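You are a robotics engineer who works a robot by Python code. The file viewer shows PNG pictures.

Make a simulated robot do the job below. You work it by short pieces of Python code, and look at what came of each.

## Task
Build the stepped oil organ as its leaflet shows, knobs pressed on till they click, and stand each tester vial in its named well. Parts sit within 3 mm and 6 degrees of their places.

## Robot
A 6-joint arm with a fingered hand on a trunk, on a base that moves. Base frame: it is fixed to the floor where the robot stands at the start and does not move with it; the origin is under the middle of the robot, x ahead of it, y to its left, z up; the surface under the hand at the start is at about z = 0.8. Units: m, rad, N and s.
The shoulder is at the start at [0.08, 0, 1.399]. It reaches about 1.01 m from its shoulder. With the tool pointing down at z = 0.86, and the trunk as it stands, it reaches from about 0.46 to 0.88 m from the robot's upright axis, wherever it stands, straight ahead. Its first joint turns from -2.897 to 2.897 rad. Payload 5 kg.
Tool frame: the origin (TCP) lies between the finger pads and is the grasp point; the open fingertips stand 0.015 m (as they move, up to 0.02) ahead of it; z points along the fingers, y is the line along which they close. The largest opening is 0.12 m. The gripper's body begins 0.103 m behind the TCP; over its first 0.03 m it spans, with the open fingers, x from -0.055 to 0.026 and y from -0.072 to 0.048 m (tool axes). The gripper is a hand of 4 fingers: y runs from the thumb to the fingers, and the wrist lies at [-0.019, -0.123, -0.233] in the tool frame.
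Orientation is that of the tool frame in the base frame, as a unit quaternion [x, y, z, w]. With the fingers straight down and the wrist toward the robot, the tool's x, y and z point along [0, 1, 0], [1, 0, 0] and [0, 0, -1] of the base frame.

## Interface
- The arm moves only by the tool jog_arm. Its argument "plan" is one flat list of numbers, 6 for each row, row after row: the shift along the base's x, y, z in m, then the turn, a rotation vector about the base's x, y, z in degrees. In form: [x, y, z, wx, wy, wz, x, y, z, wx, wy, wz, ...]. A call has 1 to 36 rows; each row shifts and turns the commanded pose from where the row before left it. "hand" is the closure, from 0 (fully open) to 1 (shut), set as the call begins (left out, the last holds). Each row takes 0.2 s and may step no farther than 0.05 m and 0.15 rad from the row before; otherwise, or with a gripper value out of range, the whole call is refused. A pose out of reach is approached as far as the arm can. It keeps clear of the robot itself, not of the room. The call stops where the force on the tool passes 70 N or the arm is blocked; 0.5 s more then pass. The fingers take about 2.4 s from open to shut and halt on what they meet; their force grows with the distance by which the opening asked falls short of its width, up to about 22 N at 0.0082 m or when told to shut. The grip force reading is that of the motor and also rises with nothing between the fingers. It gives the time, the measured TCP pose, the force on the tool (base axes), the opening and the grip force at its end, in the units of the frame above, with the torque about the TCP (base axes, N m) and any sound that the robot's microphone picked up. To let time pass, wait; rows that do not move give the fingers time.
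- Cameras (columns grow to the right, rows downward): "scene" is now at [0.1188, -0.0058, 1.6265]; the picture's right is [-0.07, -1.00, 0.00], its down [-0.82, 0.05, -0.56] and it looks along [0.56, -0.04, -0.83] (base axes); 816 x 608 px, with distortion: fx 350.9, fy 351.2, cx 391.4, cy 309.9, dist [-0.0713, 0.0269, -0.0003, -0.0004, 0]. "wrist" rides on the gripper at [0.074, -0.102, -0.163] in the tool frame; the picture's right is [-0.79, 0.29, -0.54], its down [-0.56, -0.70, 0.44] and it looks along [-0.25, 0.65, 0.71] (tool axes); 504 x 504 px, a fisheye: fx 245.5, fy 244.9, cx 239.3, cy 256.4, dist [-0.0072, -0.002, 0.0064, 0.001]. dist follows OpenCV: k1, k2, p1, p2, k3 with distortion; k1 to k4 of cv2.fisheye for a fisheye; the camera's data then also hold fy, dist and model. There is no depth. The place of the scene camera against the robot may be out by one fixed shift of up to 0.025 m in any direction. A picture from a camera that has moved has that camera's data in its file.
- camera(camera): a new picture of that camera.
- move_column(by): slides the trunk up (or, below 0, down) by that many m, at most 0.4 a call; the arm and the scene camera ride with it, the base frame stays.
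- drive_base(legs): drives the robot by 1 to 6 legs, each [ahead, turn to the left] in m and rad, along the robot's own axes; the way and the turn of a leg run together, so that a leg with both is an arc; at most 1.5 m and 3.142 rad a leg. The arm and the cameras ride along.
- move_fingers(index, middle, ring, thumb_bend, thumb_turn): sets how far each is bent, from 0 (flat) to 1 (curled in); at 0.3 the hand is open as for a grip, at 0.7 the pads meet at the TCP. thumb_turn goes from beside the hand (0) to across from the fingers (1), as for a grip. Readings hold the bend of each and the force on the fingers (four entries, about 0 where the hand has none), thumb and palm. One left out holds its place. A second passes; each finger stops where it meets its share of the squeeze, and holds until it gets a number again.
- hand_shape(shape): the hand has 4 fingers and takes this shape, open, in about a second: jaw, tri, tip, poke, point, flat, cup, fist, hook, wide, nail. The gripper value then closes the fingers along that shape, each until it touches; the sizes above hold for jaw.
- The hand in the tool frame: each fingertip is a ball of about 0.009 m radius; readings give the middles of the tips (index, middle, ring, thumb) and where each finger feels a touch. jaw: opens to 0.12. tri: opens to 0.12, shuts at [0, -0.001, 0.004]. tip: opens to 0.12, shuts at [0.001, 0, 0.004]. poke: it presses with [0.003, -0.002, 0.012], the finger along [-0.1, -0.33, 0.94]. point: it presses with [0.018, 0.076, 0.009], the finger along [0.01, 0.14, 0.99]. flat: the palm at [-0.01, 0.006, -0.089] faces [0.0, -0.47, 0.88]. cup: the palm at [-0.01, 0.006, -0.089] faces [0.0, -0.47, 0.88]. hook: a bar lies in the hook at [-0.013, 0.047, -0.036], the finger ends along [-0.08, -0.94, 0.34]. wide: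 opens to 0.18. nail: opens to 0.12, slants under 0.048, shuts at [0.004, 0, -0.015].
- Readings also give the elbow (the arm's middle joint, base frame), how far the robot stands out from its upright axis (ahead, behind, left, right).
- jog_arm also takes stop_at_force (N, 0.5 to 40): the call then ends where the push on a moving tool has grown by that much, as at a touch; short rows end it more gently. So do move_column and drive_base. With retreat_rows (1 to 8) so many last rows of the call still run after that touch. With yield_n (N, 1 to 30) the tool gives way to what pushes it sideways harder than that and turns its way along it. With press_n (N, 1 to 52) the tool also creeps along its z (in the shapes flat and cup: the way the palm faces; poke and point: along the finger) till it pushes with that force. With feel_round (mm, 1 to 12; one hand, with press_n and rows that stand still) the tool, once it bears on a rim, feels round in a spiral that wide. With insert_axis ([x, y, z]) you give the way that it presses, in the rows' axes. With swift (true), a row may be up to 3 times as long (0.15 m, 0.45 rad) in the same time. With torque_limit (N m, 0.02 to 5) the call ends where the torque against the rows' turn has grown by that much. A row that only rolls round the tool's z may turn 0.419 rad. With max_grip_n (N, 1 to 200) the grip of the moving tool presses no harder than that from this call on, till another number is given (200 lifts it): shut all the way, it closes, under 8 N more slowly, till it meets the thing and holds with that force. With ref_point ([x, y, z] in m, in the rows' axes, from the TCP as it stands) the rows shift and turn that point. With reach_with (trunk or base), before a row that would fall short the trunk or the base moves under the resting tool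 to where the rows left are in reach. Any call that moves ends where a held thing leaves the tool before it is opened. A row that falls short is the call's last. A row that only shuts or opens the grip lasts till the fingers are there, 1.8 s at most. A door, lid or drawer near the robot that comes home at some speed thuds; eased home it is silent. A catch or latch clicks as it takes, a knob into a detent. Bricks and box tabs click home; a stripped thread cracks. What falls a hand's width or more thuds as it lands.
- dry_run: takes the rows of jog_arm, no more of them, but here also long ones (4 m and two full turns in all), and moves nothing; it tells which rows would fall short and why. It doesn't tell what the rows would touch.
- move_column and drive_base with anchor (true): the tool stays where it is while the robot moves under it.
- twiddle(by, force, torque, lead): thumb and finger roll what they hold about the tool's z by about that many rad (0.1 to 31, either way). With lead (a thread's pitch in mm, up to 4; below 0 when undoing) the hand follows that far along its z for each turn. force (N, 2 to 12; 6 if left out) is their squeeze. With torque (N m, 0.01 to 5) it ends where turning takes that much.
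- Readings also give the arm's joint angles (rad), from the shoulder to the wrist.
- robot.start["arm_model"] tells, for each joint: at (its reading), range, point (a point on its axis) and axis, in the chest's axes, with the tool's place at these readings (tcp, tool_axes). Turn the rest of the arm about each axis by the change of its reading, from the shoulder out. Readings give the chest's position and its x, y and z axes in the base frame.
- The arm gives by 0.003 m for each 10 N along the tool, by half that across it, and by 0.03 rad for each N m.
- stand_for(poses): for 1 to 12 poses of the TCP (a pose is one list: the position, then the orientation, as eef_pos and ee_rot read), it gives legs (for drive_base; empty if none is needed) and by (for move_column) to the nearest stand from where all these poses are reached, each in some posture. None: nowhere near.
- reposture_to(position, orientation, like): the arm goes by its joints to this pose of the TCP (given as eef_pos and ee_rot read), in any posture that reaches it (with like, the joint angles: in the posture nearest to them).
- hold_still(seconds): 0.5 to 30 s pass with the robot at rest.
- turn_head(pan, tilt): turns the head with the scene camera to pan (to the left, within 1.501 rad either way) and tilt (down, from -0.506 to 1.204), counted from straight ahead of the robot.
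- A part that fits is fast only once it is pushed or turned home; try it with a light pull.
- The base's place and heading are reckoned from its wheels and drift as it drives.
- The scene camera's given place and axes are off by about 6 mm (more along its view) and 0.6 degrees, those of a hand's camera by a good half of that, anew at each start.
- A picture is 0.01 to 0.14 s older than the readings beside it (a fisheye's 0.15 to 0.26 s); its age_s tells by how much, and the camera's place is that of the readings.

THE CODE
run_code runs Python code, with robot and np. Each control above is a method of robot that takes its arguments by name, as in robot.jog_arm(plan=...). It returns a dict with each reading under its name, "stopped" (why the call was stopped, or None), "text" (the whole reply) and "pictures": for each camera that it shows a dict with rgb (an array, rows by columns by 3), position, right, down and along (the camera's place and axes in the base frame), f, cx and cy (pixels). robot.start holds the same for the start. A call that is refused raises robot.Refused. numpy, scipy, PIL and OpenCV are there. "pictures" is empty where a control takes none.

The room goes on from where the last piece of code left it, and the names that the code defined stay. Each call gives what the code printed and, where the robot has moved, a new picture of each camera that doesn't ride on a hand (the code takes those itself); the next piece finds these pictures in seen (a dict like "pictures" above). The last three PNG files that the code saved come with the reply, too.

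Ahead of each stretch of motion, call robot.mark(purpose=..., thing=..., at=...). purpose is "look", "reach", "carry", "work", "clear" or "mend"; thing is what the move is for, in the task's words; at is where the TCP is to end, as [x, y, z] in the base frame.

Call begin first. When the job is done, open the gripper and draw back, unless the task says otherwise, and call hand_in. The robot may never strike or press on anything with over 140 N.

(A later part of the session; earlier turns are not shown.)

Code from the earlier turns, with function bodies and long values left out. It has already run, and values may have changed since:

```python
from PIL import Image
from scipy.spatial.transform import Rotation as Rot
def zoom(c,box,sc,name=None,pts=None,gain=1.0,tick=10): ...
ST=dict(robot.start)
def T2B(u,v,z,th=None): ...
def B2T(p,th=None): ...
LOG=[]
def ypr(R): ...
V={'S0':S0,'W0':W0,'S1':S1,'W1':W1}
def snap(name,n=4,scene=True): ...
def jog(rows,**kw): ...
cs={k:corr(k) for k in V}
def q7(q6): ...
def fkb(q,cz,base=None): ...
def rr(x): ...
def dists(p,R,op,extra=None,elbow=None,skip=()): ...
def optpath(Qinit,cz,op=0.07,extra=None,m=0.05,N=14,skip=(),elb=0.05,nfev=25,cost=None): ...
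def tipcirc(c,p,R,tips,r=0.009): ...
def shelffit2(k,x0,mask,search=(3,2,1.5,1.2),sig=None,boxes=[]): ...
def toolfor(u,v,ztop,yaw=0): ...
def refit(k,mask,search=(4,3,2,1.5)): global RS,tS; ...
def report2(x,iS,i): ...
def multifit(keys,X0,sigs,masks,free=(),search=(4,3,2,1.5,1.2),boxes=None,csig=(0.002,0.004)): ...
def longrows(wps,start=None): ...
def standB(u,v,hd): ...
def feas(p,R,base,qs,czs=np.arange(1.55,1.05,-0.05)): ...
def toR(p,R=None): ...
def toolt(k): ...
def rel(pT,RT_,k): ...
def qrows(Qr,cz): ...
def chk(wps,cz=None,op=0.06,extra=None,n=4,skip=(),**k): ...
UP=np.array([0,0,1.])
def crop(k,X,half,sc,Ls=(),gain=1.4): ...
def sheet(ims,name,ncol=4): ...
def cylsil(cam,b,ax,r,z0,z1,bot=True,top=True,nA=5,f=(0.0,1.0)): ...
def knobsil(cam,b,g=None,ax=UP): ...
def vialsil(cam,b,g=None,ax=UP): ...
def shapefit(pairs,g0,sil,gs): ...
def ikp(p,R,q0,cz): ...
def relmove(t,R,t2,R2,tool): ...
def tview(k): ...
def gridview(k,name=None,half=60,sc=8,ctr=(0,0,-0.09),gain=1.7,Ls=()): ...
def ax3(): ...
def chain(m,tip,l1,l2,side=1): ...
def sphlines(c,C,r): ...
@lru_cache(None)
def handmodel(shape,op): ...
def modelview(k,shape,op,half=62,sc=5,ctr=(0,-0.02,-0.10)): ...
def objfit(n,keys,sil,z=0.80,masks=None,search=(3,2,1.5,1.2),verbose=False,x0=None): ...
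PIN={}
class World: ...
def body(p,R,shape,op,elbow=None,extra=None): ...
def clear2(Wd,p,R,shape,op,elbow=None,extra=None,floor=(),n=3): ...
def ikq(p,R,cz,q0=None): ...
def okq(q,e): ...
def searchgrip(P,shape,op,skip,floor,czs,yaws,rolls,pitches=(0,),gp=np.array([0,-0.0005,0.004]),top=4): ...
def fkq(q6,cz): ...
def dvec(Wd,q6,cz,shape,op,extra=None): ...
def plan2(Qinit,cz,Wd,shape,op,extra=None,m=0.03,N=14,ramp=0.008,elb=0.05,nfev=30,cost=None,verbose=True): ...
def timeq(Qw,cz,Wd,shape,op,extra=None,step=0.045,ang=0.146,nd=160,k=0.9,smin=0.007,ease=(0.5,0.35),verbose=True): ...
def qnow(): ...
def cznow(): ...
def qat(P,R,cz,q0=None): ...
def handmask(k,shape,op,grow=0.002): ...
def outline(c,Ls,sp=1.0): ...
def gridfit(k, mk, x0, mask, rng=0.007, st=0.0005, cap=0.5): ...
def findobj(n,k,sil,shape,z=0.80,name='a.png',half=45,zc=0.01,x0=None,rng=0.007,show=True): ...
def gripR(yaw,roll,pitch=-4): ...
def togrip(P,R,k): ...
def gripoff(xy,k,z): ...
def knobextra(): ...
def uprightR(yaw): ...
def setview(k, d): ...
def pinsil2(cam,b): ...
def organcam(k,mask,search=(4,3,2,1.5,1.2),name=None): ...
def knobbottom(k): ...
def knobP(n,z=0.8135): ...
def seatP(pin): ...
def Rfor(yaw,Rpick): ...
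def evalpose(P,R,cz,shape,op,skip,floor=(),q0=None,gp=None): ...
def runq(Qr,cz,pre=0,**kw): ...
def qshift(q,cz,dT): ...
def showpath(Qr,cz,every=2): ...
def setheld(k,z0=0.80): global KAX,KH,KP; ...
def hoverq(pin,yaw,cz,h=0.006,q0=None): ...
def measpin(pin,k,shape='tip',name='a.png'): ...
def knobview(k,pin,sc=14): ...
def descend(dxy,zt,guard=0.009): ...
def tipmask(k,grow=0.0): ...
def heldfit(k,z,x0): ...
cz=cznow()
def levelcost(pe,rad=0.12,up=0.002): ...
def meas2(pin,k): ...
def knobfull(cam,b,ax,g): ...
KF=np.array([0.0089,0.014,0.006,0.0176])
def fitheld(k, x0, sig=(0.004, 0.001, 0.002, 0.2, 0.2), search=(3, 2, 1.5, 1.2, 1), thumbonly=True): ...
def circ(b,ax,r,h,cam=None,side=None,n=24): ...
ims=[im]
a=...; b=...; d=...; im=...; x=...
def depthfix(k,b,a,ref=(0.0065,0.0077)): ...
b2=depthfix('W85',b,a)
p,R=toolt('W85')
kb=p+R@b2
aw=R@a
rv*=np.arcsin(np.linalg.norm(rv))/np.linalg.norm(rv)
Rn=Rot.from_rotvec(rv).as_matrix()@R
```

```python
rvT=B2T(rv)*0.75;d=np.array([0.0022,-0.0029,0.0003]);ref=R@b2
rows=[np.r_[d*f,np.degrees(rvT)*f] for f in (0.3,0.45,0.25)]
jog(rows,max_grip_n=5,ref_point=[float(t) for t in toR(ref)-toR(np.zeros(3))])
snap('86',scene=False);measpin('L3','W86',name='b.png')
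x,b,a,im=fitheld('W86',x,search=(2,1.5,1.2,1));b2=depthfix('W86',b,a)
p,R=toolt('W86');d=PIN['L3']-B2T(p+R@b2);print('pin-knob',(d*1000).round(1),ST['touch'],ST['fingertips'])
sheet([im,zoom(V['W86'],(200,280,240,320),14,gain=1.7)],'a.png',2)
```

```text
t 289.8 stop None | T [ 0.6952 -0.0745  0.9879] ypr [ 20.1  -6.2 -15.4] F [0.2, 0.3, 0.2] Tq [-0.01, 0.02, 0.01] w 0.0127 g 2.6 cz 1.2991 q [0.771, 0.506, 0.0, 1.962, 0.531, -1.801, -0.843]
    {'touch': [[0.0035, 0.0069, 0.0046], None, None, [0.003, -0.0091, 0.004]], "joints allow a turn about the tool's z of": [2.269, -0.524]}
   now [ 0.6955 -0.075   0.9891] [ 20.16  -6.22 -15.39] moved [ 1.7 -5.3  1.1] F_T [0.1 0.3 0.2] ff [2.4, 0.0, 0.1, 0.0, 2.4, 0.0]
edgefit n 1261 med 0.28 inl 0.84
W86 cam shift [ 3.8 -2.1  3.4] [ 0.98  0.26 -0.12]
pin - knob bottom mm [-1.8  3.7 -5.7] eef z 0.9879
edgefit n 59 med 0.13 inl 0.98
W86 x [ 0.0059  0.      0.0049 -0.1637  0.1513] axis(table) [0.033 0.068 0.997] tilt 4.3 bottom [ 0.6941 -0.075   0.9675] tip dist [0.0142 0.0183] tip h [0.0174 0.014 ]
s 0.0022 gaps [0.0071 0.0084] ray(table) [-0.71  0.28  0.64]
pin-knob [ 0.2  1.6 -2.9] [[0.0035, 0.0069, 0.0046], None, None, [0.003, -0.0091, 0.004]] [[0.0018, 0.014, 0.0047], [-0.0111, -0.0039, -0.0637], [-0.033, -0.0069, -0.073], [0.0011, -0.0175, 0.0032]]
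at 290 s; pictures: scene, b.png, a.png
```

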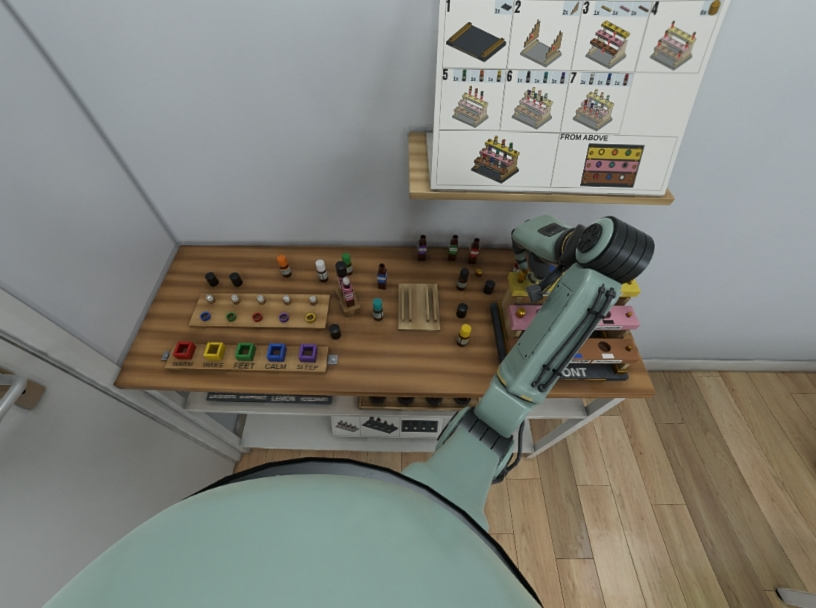

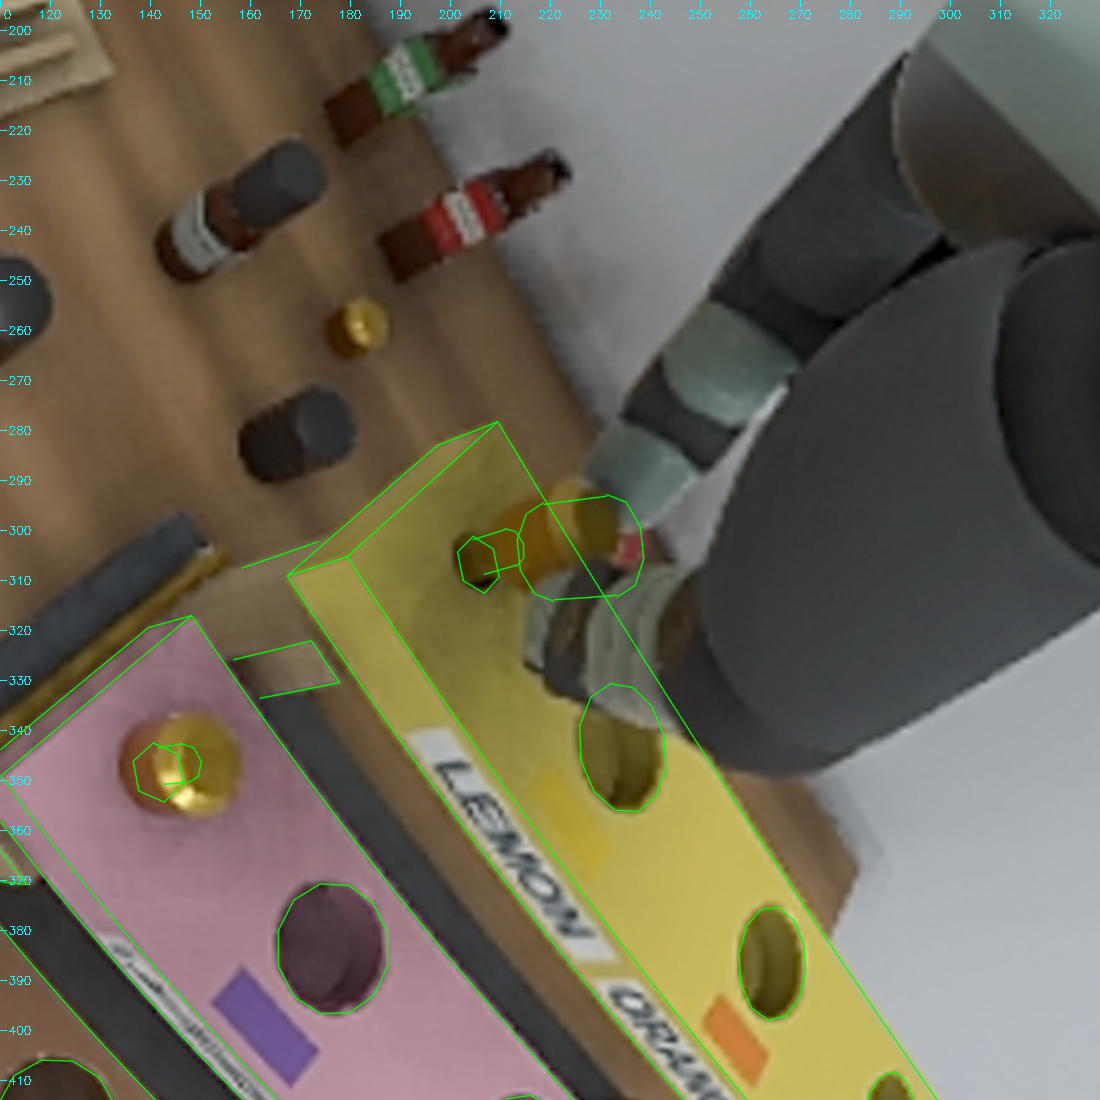

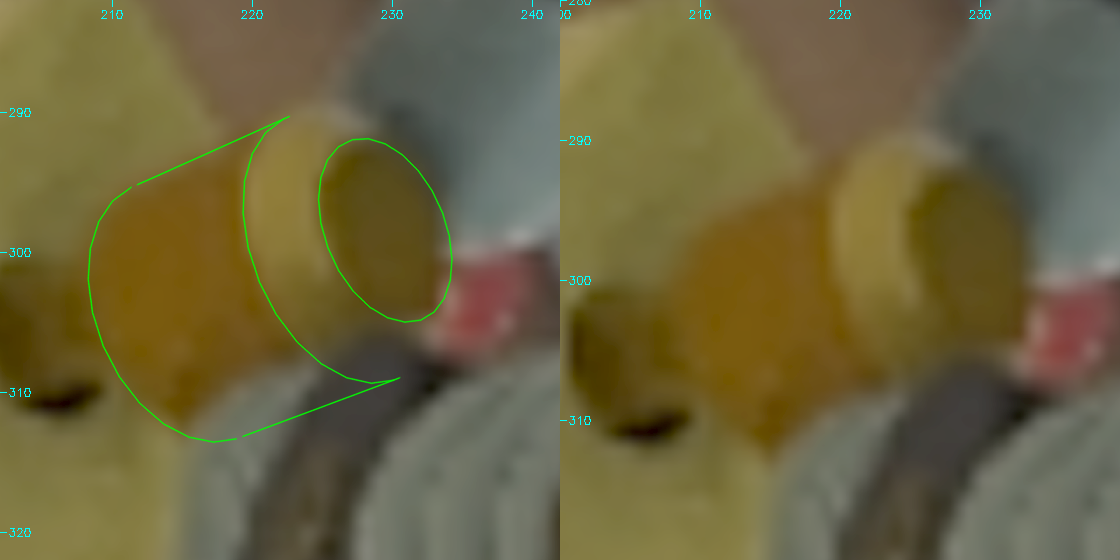

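```python
robot.mark(purpose='work',thing='brass knob',at=[round(float(t),3) for t in np.array(ST['eef_pos'])+[0,0.001,-0.012]])
jog([[0.0002,0.0013,0.0]]+[[0,0,-0.0015]]*7,stop_at_force=1.8)
snap('87',scene=False);measpin('L3','W87',name='b.png')
x,b,a,im=fitheld('W87',x,search=(2.5,2,1.5,1.2,1));b2=depthfix('W87',b,a)
p,R=toolt('W87');d=PIN['L3']-B2T(p+R@b2);print('pin-knob',(d*1000).round(1),ST.get('touch'),ST['fingertips'])
sheet([im,zoom(V['W87'],(200,280,240,320),14,gain=1.7)],'a.png',2)
```

```text
t 291.7 stop None | T [ 0.6935 -0.0722  0.9782] ypr [ 20.1  -6.2 -15.6] F [-0.6, 0.4, 0.1] Tq [0.03, -0.01, 0.02] w 0.013 g 3.0 cz 1.2991 q [0.77, 0.485, 0.0, 1.96, 0.525, -1.78, -0.855]
    {'touch': [[0.0042, 0.0071, 0.004], None, None, [0.0034, -0.0089, 0.0035]], "joints allow a turn about the tool's z of": [2.269, -0.524]}
   now [ 0.6946 -0.0735  0.9773] [ 20.23  -6.24 -15.45] moved [ -0.9   1.5 -11.8] F_T [-0.7  0.3  0.1] ff [2.3, 0.0, 0.0, 0.0, 2.2, 0.0]
edgefit n 1251 med 0.29 inl 0.83
W87 cam shift [2.4 0.2 0.3] [ 0.23  0.23 -0.02]
pin - knob bottom mm [-1.8  2.8  4.2] eef z 0.9782
edgefit n 62 med 0.13 inl 0.98
W87 x [ 0.0058  0.0003  0.0048 -0.1162  0.1068] axis(table) [ 0.013 -0.002  1.   ] tilt 0.7 bottom [ 0.6946 -0.0732  0.9577] tip dist [0.0138 0.0184] tip h [0.0166 0.0147]
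s 0.003 gaps [0.0071 0.0083] ray(table) [-0.71  0.27  0.65]
pin-knob [ 0.2 -0.3  6.4] [[0.0042, 0.0071, 0.004], None, None, [0.0034, -0.0089, 0.0035]] [[0.0013, 0.0136, 0.005], [-0.0111, -0.0039, -0.0637], [-0.033, -0.0069, -0.073], [0.0011, -0.0175, 0.0032]]
at 292 s; pictures: scene, b.png, a.png
```

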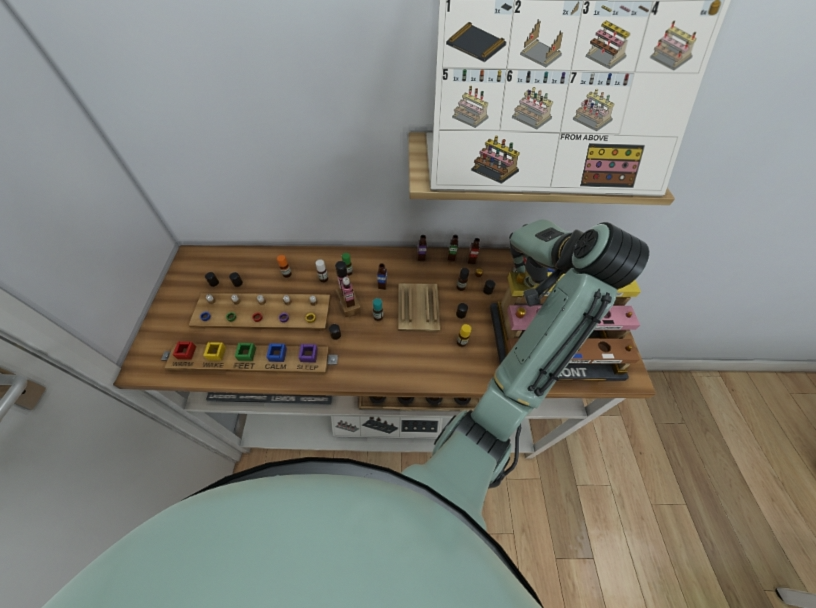

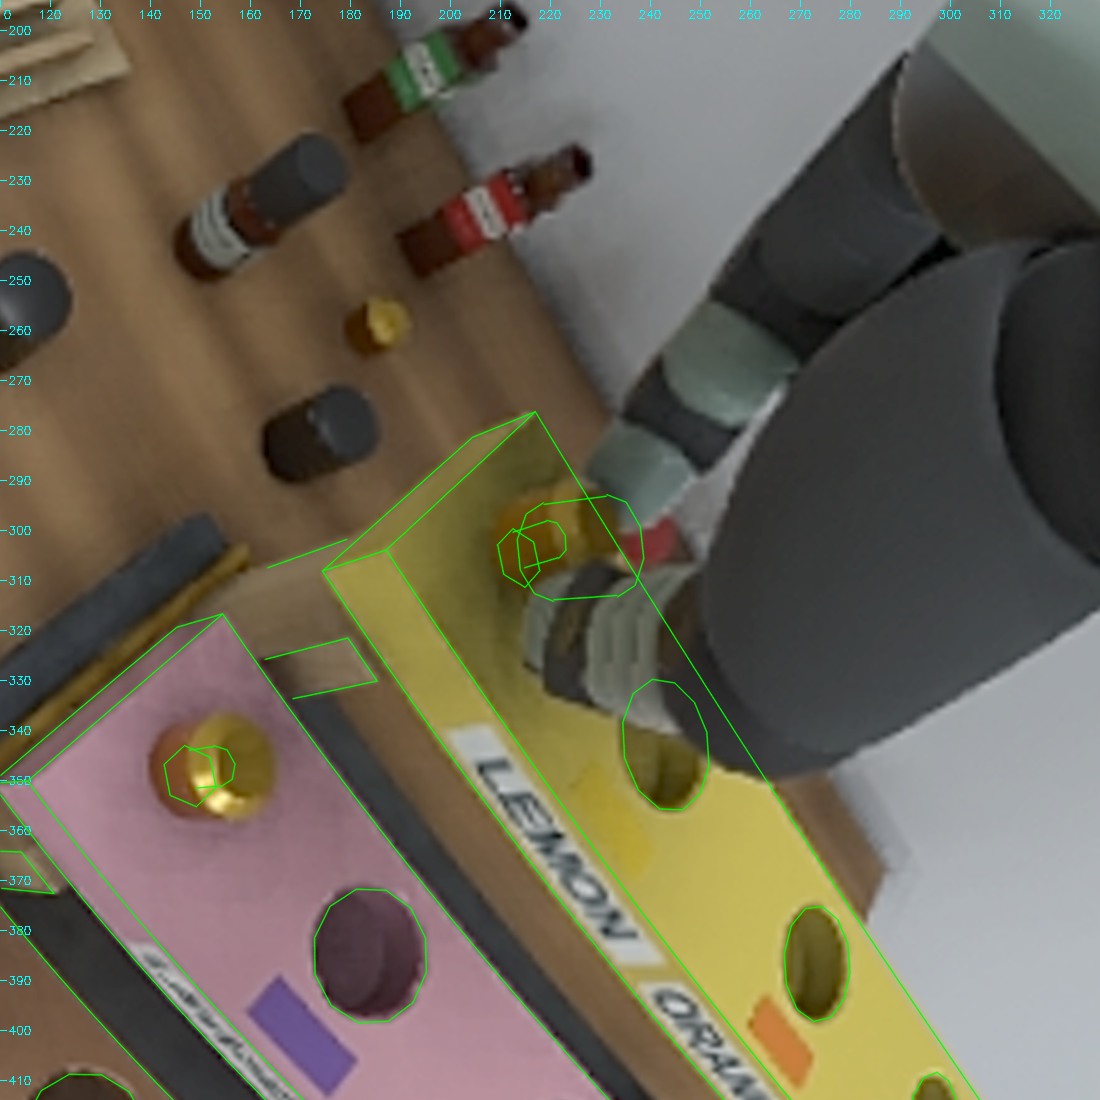

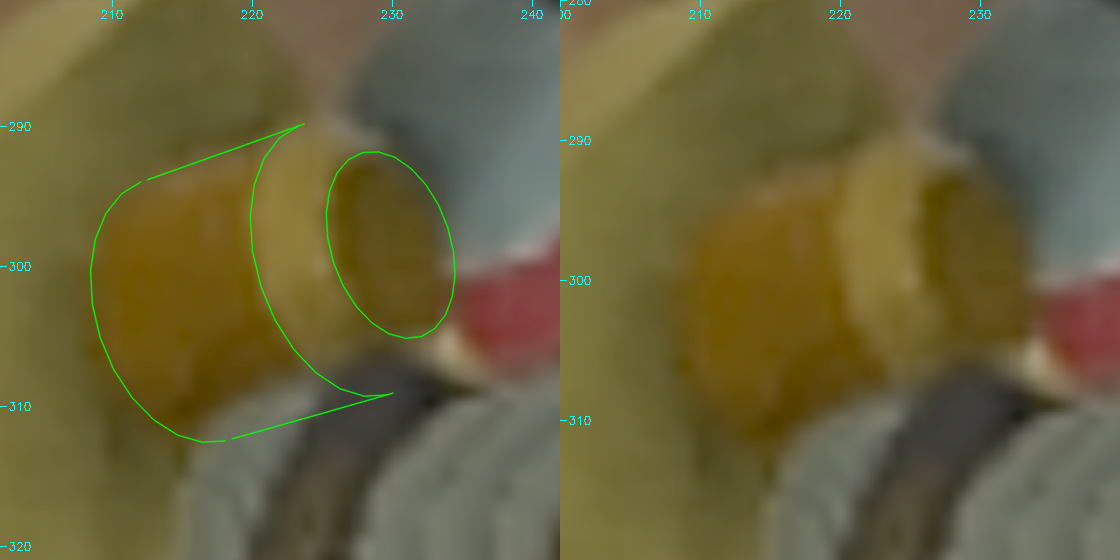

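```python
jog([[0,0,0],[0,0,0]]+[[0,0,-0.0015]]*5,stop_at_force=6,max_grip_n=20)
snap('88',scene=False);measpin('L3','W88',name='b.png')
x,b,a,im=fitheld('W88',x,search=(2.5,2,1.5,1.2,1));b2=depthfix('W88',b,a)
p,R=toolt('W88');d=PIN['L3']-B2T(p+R@b2);print('pin-knob',(d*1000).round(1),ST.get('touch'),ST['fingertips'])
sheet([im,zoom(V['W88'],(200,280,240,320),14,gain=1.7)],'a.png',2)
```

```text
t 293.7 stop stopped in row 7: the force on the tool changed by as much as was asked; the commanded pose now lies on the row's line, as far along as the tool got | T [ 0.6957 -0.0748  0.9742] ypr [ 20.1  -6.2 -15.6] F [3.6, -4.5, 1.3] Tq [0.0, -0.03, -0.05] w 0.011 g 18.9 cz 1.299 q [0.768, 0.483, 0.0, 1.953, 0.524, -1.772, -0.859]
    {"joints allow a turn about the tool's z of": [2.269, -0.524], 'heard': 'pop, pop', 'stopped in row 7': "the force on the tool changed by as much as was asked; the commanded pose now lies on the row's line, as far along as the tool got"}
   now [ 0.6971 -0.0753  0.9753] [ 20.05  -6.31 -15.58] moved [ 2.5 -1.8 -2. ] F_T [ 4.4 -3.8  1.3] ff [0.1, 0.1, 0.0, 0.0, 0.1, 0.0]
edgefit n 1253 med 0.32 inl 0.79
W88 cam shift [6.7 6.2 1.8] [ 0.2   1.29 -0.05]
pin - knob bottom mm [-2.4  9.6  5.4] eef z 0.9742
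edgefit n 32 med 0.29 inl 0.75
W88 x [ 0.0053 -0.      0.0044 -0.1022  0.1971] axis(table) [0.081 0.014 0.997] tilt 4.7 bottom [ 0.6939 -0.0806  0.957 ] tip dist [0.0051 0.0082] tip h [0.0166 0.018 ]
s 0.0038 gaps [0.0012 0.0024] ray(table) [-0.72  0.27  0.63]
pin-knob [1.5 6.8 6.6] None [[0.0048, 0.0055, 0.003], [-0.0114, -0.0025, -0.0689], [-0.033, -0.0057, -0.078], [0.0009, -0.0067, 0.0]]
at 294 s; pictures: scene, b.png, a.png
```

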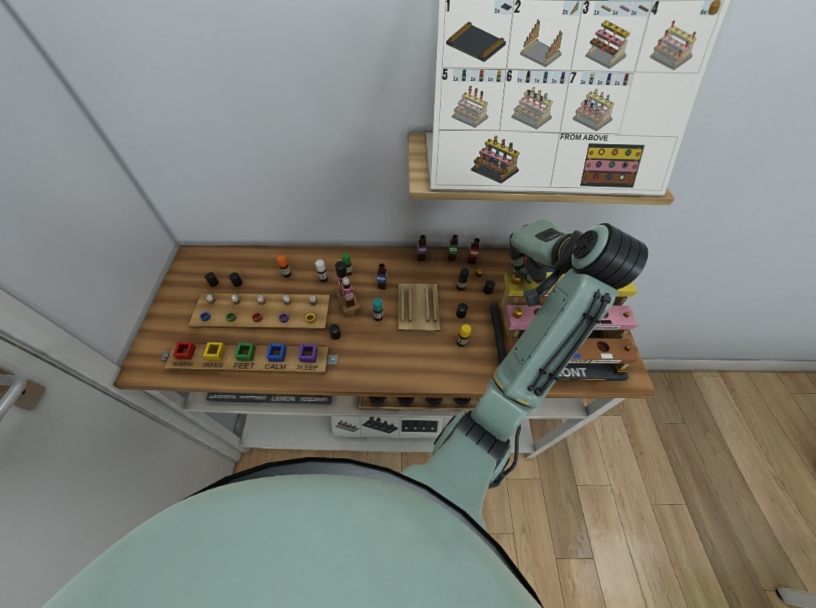

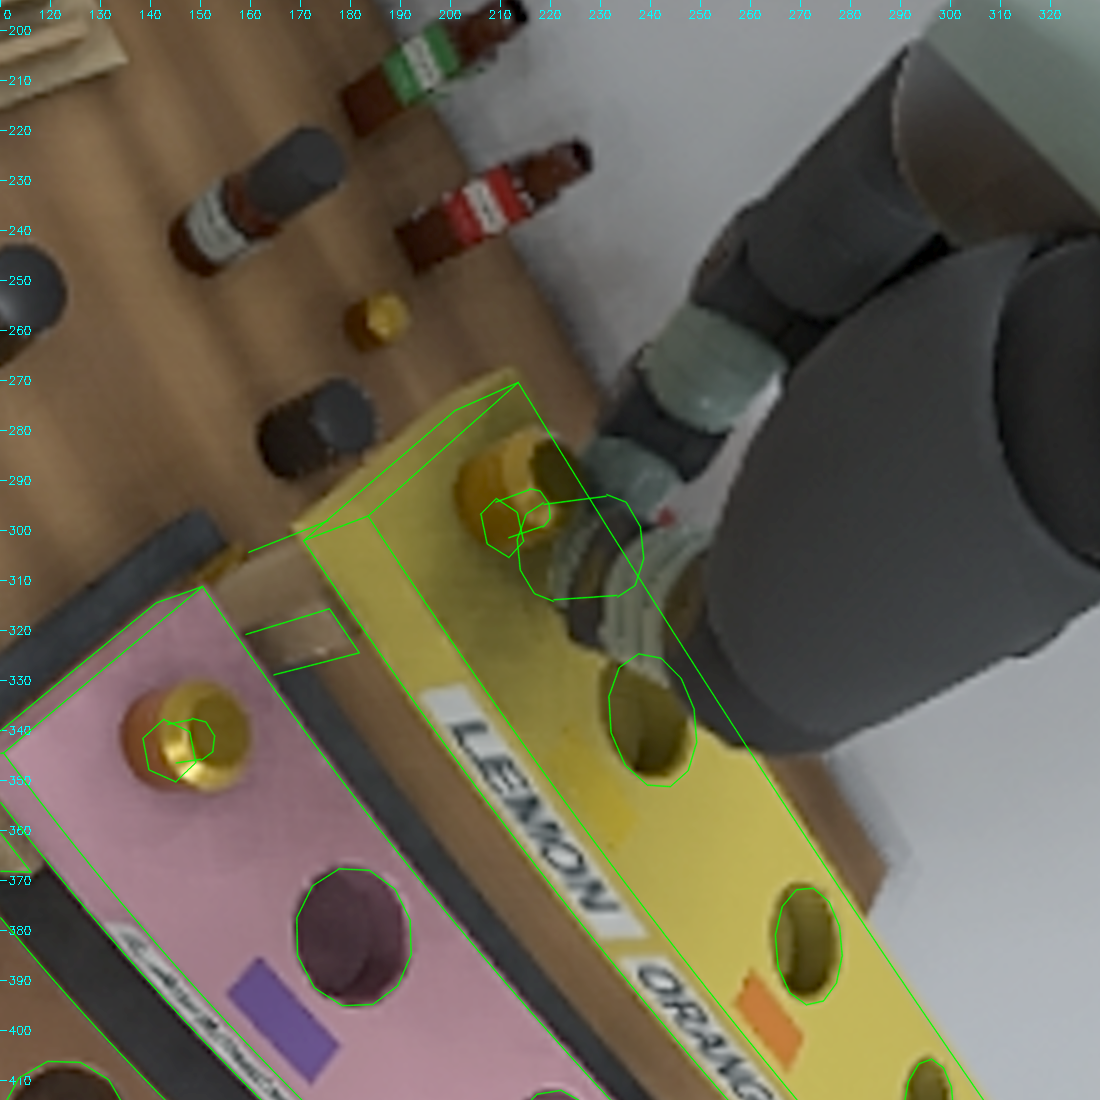

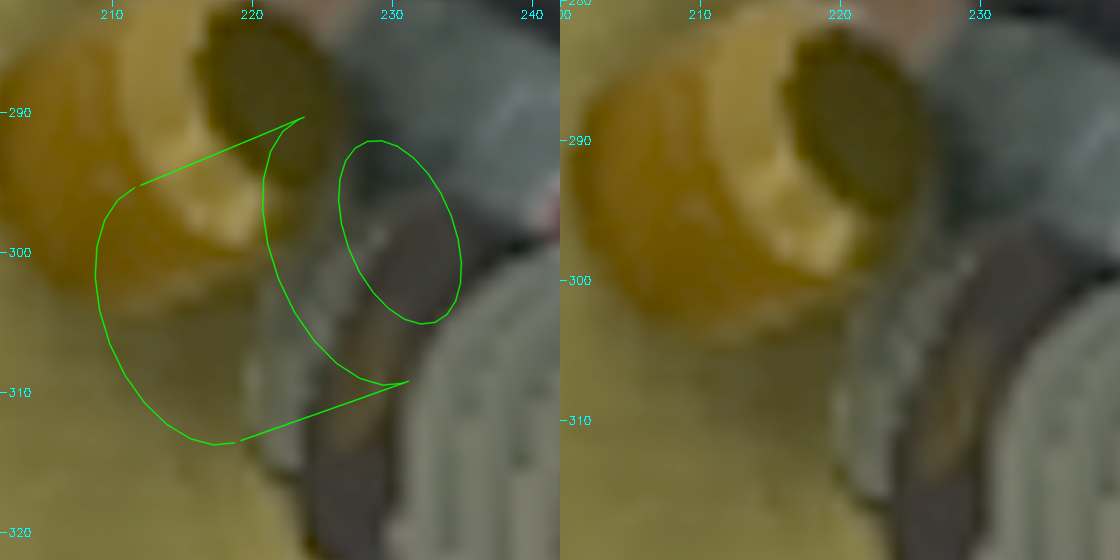

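```python
print(ST['text'])
snap('88b')
a=zoom(V['S85'],(480,250,660,400),5,gain=1.3);b=zoom(V['S88b'],(480,250,660,400),5,gain=1.3)
Image.fromarray(np.hstack([a,b])).save('a.png')
Image.fromarray(np.hstack([zoom(V['W87'],(20,240,340,504),3,gain=1.3,tick=50),zoom(V['W88b'],(20,240,340,504),3,gain=1.3,tick=50)])).save('b.png')
```

```text
time_s: 293.7
eef_pos: [0.6708, -0.1992, 0.9742]
ee_rot: [0.632, 0.761, -0.046, 0.138]
ft_force: [3.6, -4.5, 1.3]
wrist_torque: [0.0, -0.03, -0.05]
gripper_width: 0.011
gripper_force: 18.9
shape: tip
bend: [0.71, 1.0, 1.0, 0.67, 1.0]
finger forces: [0.1, 0.1, 0.0, 0.0, 0.1, 0.0]
fingertips: [[0.0048, 0.0055, 0.003], [-0.0114, -0.0025, -0.0689], [-0.033, -0.0057, -0.078], [0.0009, -0.0067, 0.0]]
joint angles: [0.768, 0.483, 0.0, 1.953, 0.524, -1.772, -0.859]
elbow: [0.3551, 0.0043, 0.9559]
joints allow a turn about the tool's z of: [2.269, -0.524]
trunk travel left (down, up): [-0.579, 0.261]
robot x, y, heading: [0.1315, 0.1825, -0.106]
stands out: [0.612, 0.296, 0.338, 0.382]
chest position: [0.1327, 0.1835, 1.299]
chest axes: [[0.9953, -0.0968, 0.0], [0.0968, 0.9953, 0.0003], [0.0, -0.0003, 1.0]]
head pan, tilt: [-0.065, 0.97]
heard: pop, pop
stopped in row 7: the force on the tool changed by as much as was asked; the commanded pose now lies on the row's line, as far along as the tool got
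at 294 s; pictures: a.png, b.png
```

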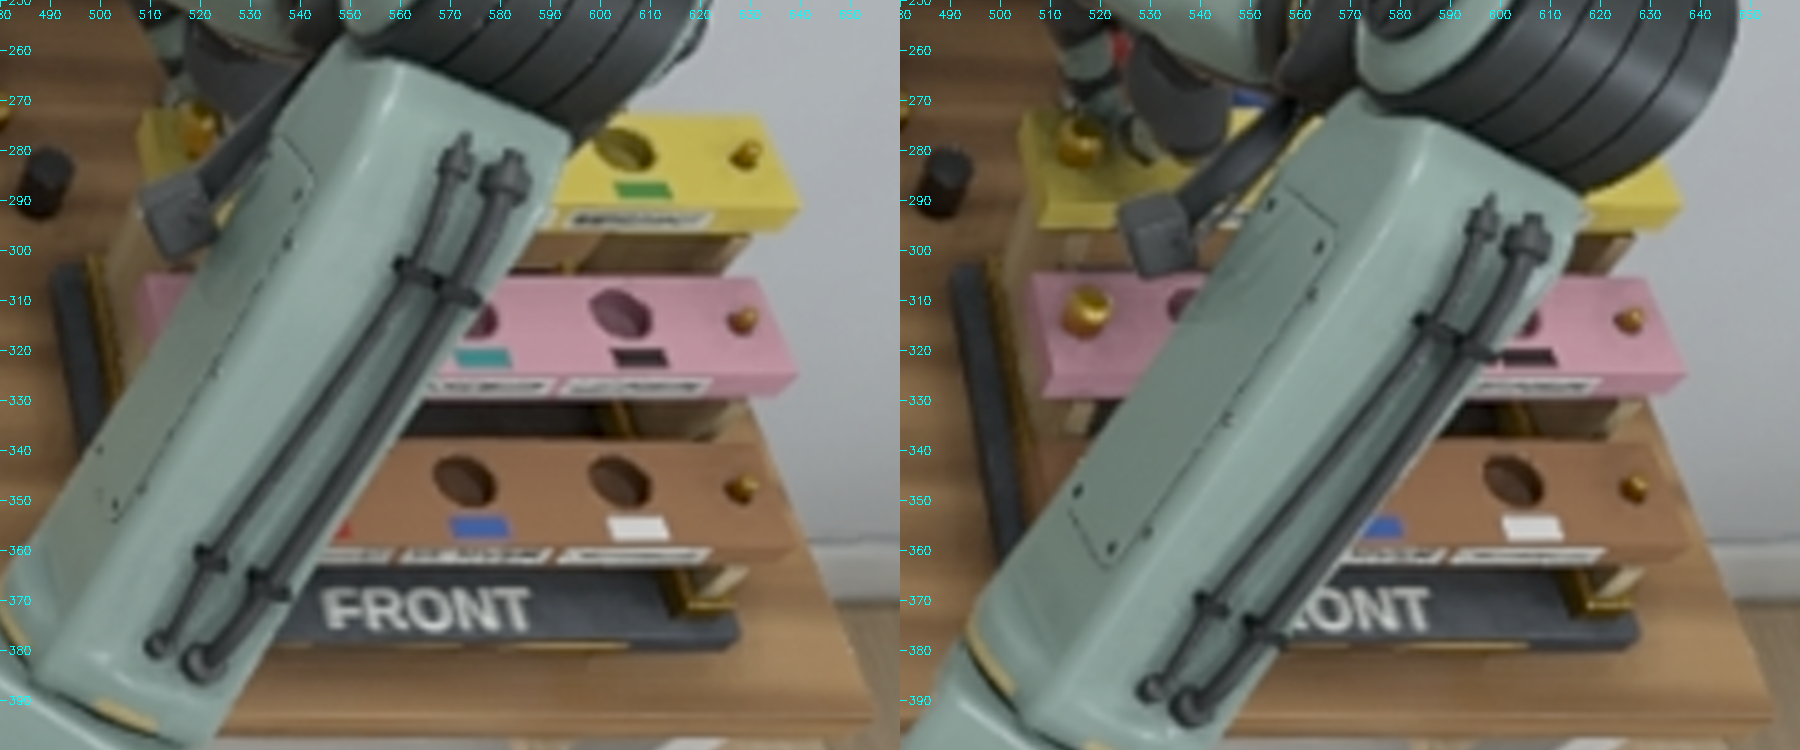

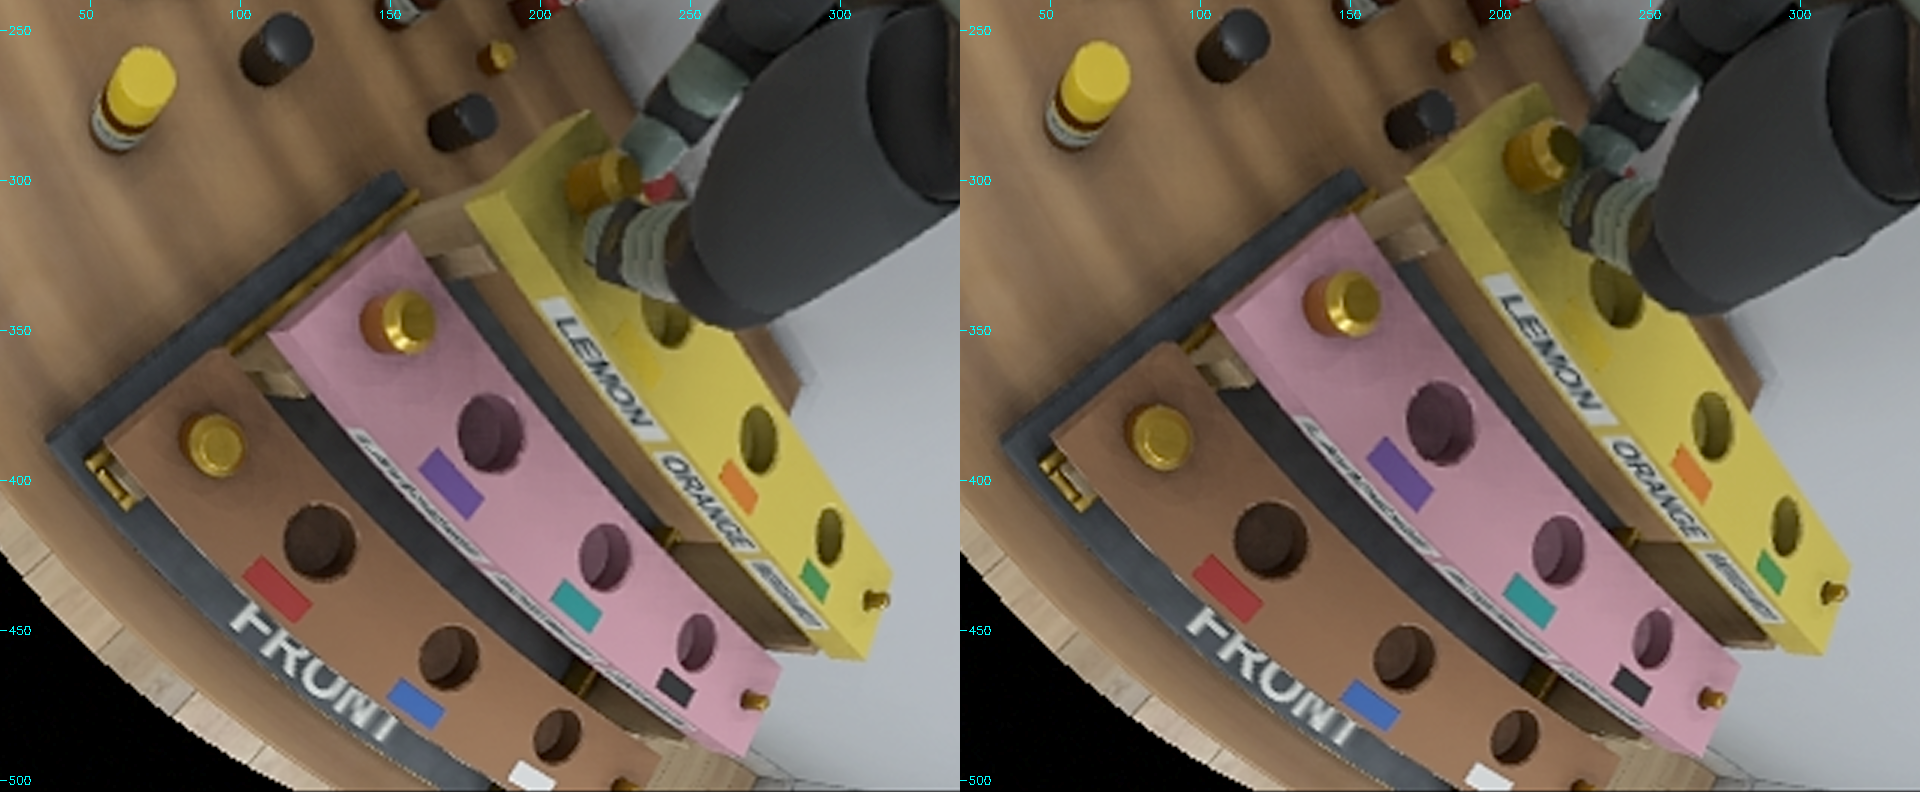

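```python
for i,l in enumerate(LOG):
    if 'heard' in l: print(i,l['time_s'],l['heard'],B2T(l['eef_pos']).round(3),l['shape'],l['gripper_width'],l['ft_force'])
print(len(LOG))
for i,l in enumerate(LOG):
    if l['time_s']<175: print(i,l['time_s'],B2T(l['eef_pos']).round(3),l['shape'],l['gripper_width'],l['ft_force'],(l['stopped'] or '')[:20])
```

```text
34 75.8 thud [ 0.56  -0.055  0.941] tip 0.0038 [-0.7, -0.1, -1.2]
92 242.3 snap [ 0.574 -0.067  0.895] tip 0.0145 [0.9, 1.2, 0.0]
105 267.2 snap [ 0.631 -0.067  0.936] tip 0.01 [0.2, -0.6, 0.8]
118 293.7 pop, pop [ 0.696 -0.075  0.974] tip 0.011 [3.6, -4.5, 1.3]
119
0 1.3 [0.644 0.062 1.071] jaw 0.1196 [-1.1, 0.0, -0.3] 
1 3.6 [0.657 0.111 1.045] jaw 0.0603 [1.0, 0.2, 0.1] 
2 5.4 [0.656 0.11  1.044] jaw 0.0603 [-0.2, -0.2, -0.5] 
3 7.5 [0.701 0.166 1.001] jaw 0.0416 [0.8, -0.8, -0.5] 
4 9.5 [0.78  0.158 0.884] jaw 0.0281 [-0.6, 0.5, 0.1] 
5 10.8 [0.78  0.158 0.884] jaw 0.007 [-0.6, -0.3, 1.1] 
6 12.6 [0.78  0.159 0.918] jaw 0.0037 [-0.1, -0.5, -1.5] 
7 17.3 [ 0.681 -0.313  0.928] jaw 0.0033 [0.4, 0.6, -0.9] 
8 18.3 [ 0.686 -0.309  0.915] jaw 0.0033 [0.1, 0.3, -1.9] 
9 19.0 [ 0.682 -0.309  0.912] jaw 0.0033 [-0.4, 0.2, 0.0] 
10 20.5 [ 0.684 -0.309  0.907] jaw 0.0033 [1.8, 0.0, 0.9] stopped in row 5: th
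11 22.9 [ 0.684 -0.31   0.896] jaw 0.003 [-2.7, 0.4, 1.1] stopped in row 9: th
12 24.6 [ 0.684 -0.31   0.896] jaw 0.003 [0.2, -0.3, 1.7] stopped in row 6: th
13 26.1 [ 0.683 -0.311  0.896] jaw 0.0342 [0.2, -0.9, 0.7] 
14 30.1 [0.744 0.097 0.943] jaw 0.0345 [1.1, -0.6, -0.2] 
15 31.5 [0.774 0.097 0.882] jaw 0.0345 [-0.7, -0.3, -0.5] 
16 33.8 [0.774 0.097 0.882] jaw 0.0003 [0.0, -0.8, 1.5] 
17 37.4 [ 0.677 -0.073  0.921] jaw 0.0 [-0.1, -1.2, -1.5] 
18 38.9 [ 0.675 -0.072  0.912] jaw 0.0 [0.5, 0.8, -1.4] 
19 39.4 [ 0.675 -0.072  0.912] jaw 0.0 [-0.7, 0.7, -0.8] 
20 40.6 [ 0.675 -0.072  0.912] jaw 0.0 [1.0, -0.5, -1.3] 
21 41.1 [ 0.675 -0.072  0.912] jaw 0.0 [-0.3, -0.1, -1.0] 
22 44.1 [ 0.677 -0.075  0.897] jaw 0.0 [-0.6, -0.6, 0.4] stopped in row 12: t
23 45.6 [ 0.677 -0.075  0.896] jaw 0.0345 [0.2, 0.2, 0.3] 
24 49.7 [0.66  0.272 1.029] jaw 0.035 [0.0, -0.5, 0.2] 
25 50.6 [0.66  0.272 1.029] tip 0.1108 [0.5, 0.1, -0.3] 
26 56.0 [0.661 0.272 0.97 ] tip 0.1082 [0.1, 0.2, -0.3] 
27 59.9 [0.892 0.288 0.842] tip 0.0281 [0.4, -0.7, 0.7] 
28 61.7 [0.891 0.288 0.82 ] tip 0.0278 [0.0, 0.1, 0.4] stopped in row 7: th
29 63.3 [0.892 0.287 0.819] tip 0.0286 [-1.4, -0.6, 0.9] 
30 64.5 [0.89  0.287 0.818] tip 0.0279 [-0.3, 0.1, 0.8] stopped in row 3: th
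31 66.5 [0.891 0.288 0.82 ] tip 0.0148 [0.5, 0.0, 2.3] 
32 68.0 [0.89  0.288 0.828] tip 0.0147 [0.3, 0.0, -0.6] 
33 69.5 [0.89  0.288 0.828] tip 0.0147 [0.4, -0.5, -1.7] 
34 75.8 [ 0.56  -0.055  0.941] tip 0.0038 [-0.7, -0.1, -1.2] stopped in row 30: t
35 78.8 [ 0.559 -0.054  1.076] tip 0.0 [-0.5, 0.7, -0.2] 
36 79.7 [ 0.559 -0.054  1.076] jaw 0.1127 [0.9, -0.5, -0.4] 
37 91.0 [0.232 0.081 0.656] jaw 0.0478 [0.1, 0.5, 0.9] 
38 94.3 [0.232 0.08  0.405] jaw 0.0478 [0.4, 0.4, 0.1] 
39 96.0 [0.234 0.081 0.315] jaw 0.0478 [-0.8, -0.7, -0.2] 
40 97.3 [0.233 0.089 0.289] jaw 0.0478 [-0.7, -0.5, 0.6] 
41 100.1 [0.233 0.089 0.288] jaw 0.0113 [0.3, -0.3, 0.1] 
42 101.7 [0.234 0.088 0.324] jaw 0.0113 [0.4, 0.1, -1.6] 
43 104.4 [0.233 0.089 0.496] jaw 0.0114 [-0.5, 0.3, -0.8] 
44 112.0 [ 0.516 -0.18   0.952] jaw 0.0084 [0.3, -0.7, -1.0] 
45 113.6 [ 0.572 -0.175  0.905] jaw 0.0084 [0.2, -0.3, -1.8] 
46 115.0 [ 0.571 -0.172  0.891] jaw 0.01 [0.2, 0.0, -0.6] 
47 115.9 [ 0.57  -0.173  0.889] jaw 0.01 [0.4, -0.4, -2.8] 
48 118.2 [ 0.57  -0.173  0.871] jaw 0.0108 [0.6, -1.3, 1.6] stopped in row 8: th
49 119.7 [ 0.57  -0.173  0.871] jaw 0.0293 [0.1, 0.7, -0.4] 
50 121.4 [ 0.51  -0.168  0.883] jaw 0.0292 [0.2, -0.2, 0.1] 
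51 123.9 [ 0.51  -0.169  1.041] jaw 0.0292 [-0.4, 0.4, -0.1] 
52 131.2 [0.575 0.144 0.859] jaw 0.0725 [-1.3, 0.2, -1.0] 
53 132.5 [0.569 0.155 0.82 ] jaw 0.0725 [0.0, 0.2, 0.2] 
54 134.6 [0.568 0.155 0.816] jaw 0.0735 [0.0, -0.7, 0.8] 
55 137.5 [0.568 0.155 0.816] jaw 0.0441 [0.0, 1.1, -0.7] 
56 138.9 [0.566 0.154 0.852] jaw 0.044 [0.1, -0.1, -0.9] 
57 144.9 [ 0.622 -0.187  0.974] jaw 0.0434 [0.3, -0.5, -0.9] 
58 146.5 [ 0.635 -0.185  0.95 ] jaw 0.0429 [-0.1, -0.3, -1.7] 
59 147.9 [ 0.635 -0.185  0.937] jaw 0.0431 [1.5, -0.6, -0.2] 
60 150.3 [ 0.636 -0.185  0.918] jaw 0.0429 [0.1, 0.1, -0.5] stopped in row 9: th
61 152.1 [ 0.636 -0.185  0.918] jaw 0.0632 [0.5, 1.1, 0.5] 
62 153.8 [ 0.555 -0.129  1.03 ] jaw 0.0632 [-1.4, 0.0, 0.6] 
63 163.6 [0.536 0.014 1.029] jaw 0.0632 [0.7, -0.6, -0.4] 
64 167.1 [0.773 0.622 0.943] jaw 0.0617 [0.2, 1.6, 0.3] 
65 172.1 [0.774 0.622 0.944] jaw 0.0617 [0.0, -0.8, -0.3] 
66 174.0 [0.848 0.705 0.861] jaw 0.0617 [-0.2, -0.2, 0.3]
at 294 s; pictures: none, as the robot has not moved
```

```python
robot.mark(purpose='mend',thing='brass knob',at=[round(float(t),3) for t in np.array(ST['eef_pos'])+[0,0,0.003]])
jog([[0,0,0.0015],[0,0,0.0015],[0,0,0],[0,0,0]],hand=0.73)
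snap('89')
a=zoom(V['S85'],(480,250,660,400),5,gain=1.3);b=zoom(V['S89'],(480,250,660,400),5,gain=1.3)
Image.fromarray(np.hstack([a,b])).save('a.png')
Image.fromarray(np.hstack([zoom(V['W87'],(20,240,340,504),3,gain=1.3,tick=50),zoom(V['W89'],(20,240,340,504),3,gain=1.3,tick=50)])).save('b.png')
```

```text
t 295.0 stop None | T [ 0.6953 -0.0729  0.9782] ypr [ 20.1  -6.2 -15.6] F [-0.1, 0.0, -0.2] Tq [-0.02, 0.01, -0.01] w 0.032 g 0.0 cz 1.2991 q [0.77, 0.487, 0.0, 1.958, 0.525, -1.78, -0.855]
    {'mean force': [0.04, -0.14, 0.03], "joints allow a turn about the tool's z of": [2.269, -0.524]}
   now [ 0.694  -0.0736  0.9779] [ 20.19  -6.29 -15.5 ] moved [-2.9  1.2  2.8] F_T [ 0.1 -0.1  0. ] ff [0.1, 0.0, 0.1, 0.0, 0.1, 0.0]
at 295 s; pictures: scene, a.png, b.png
```

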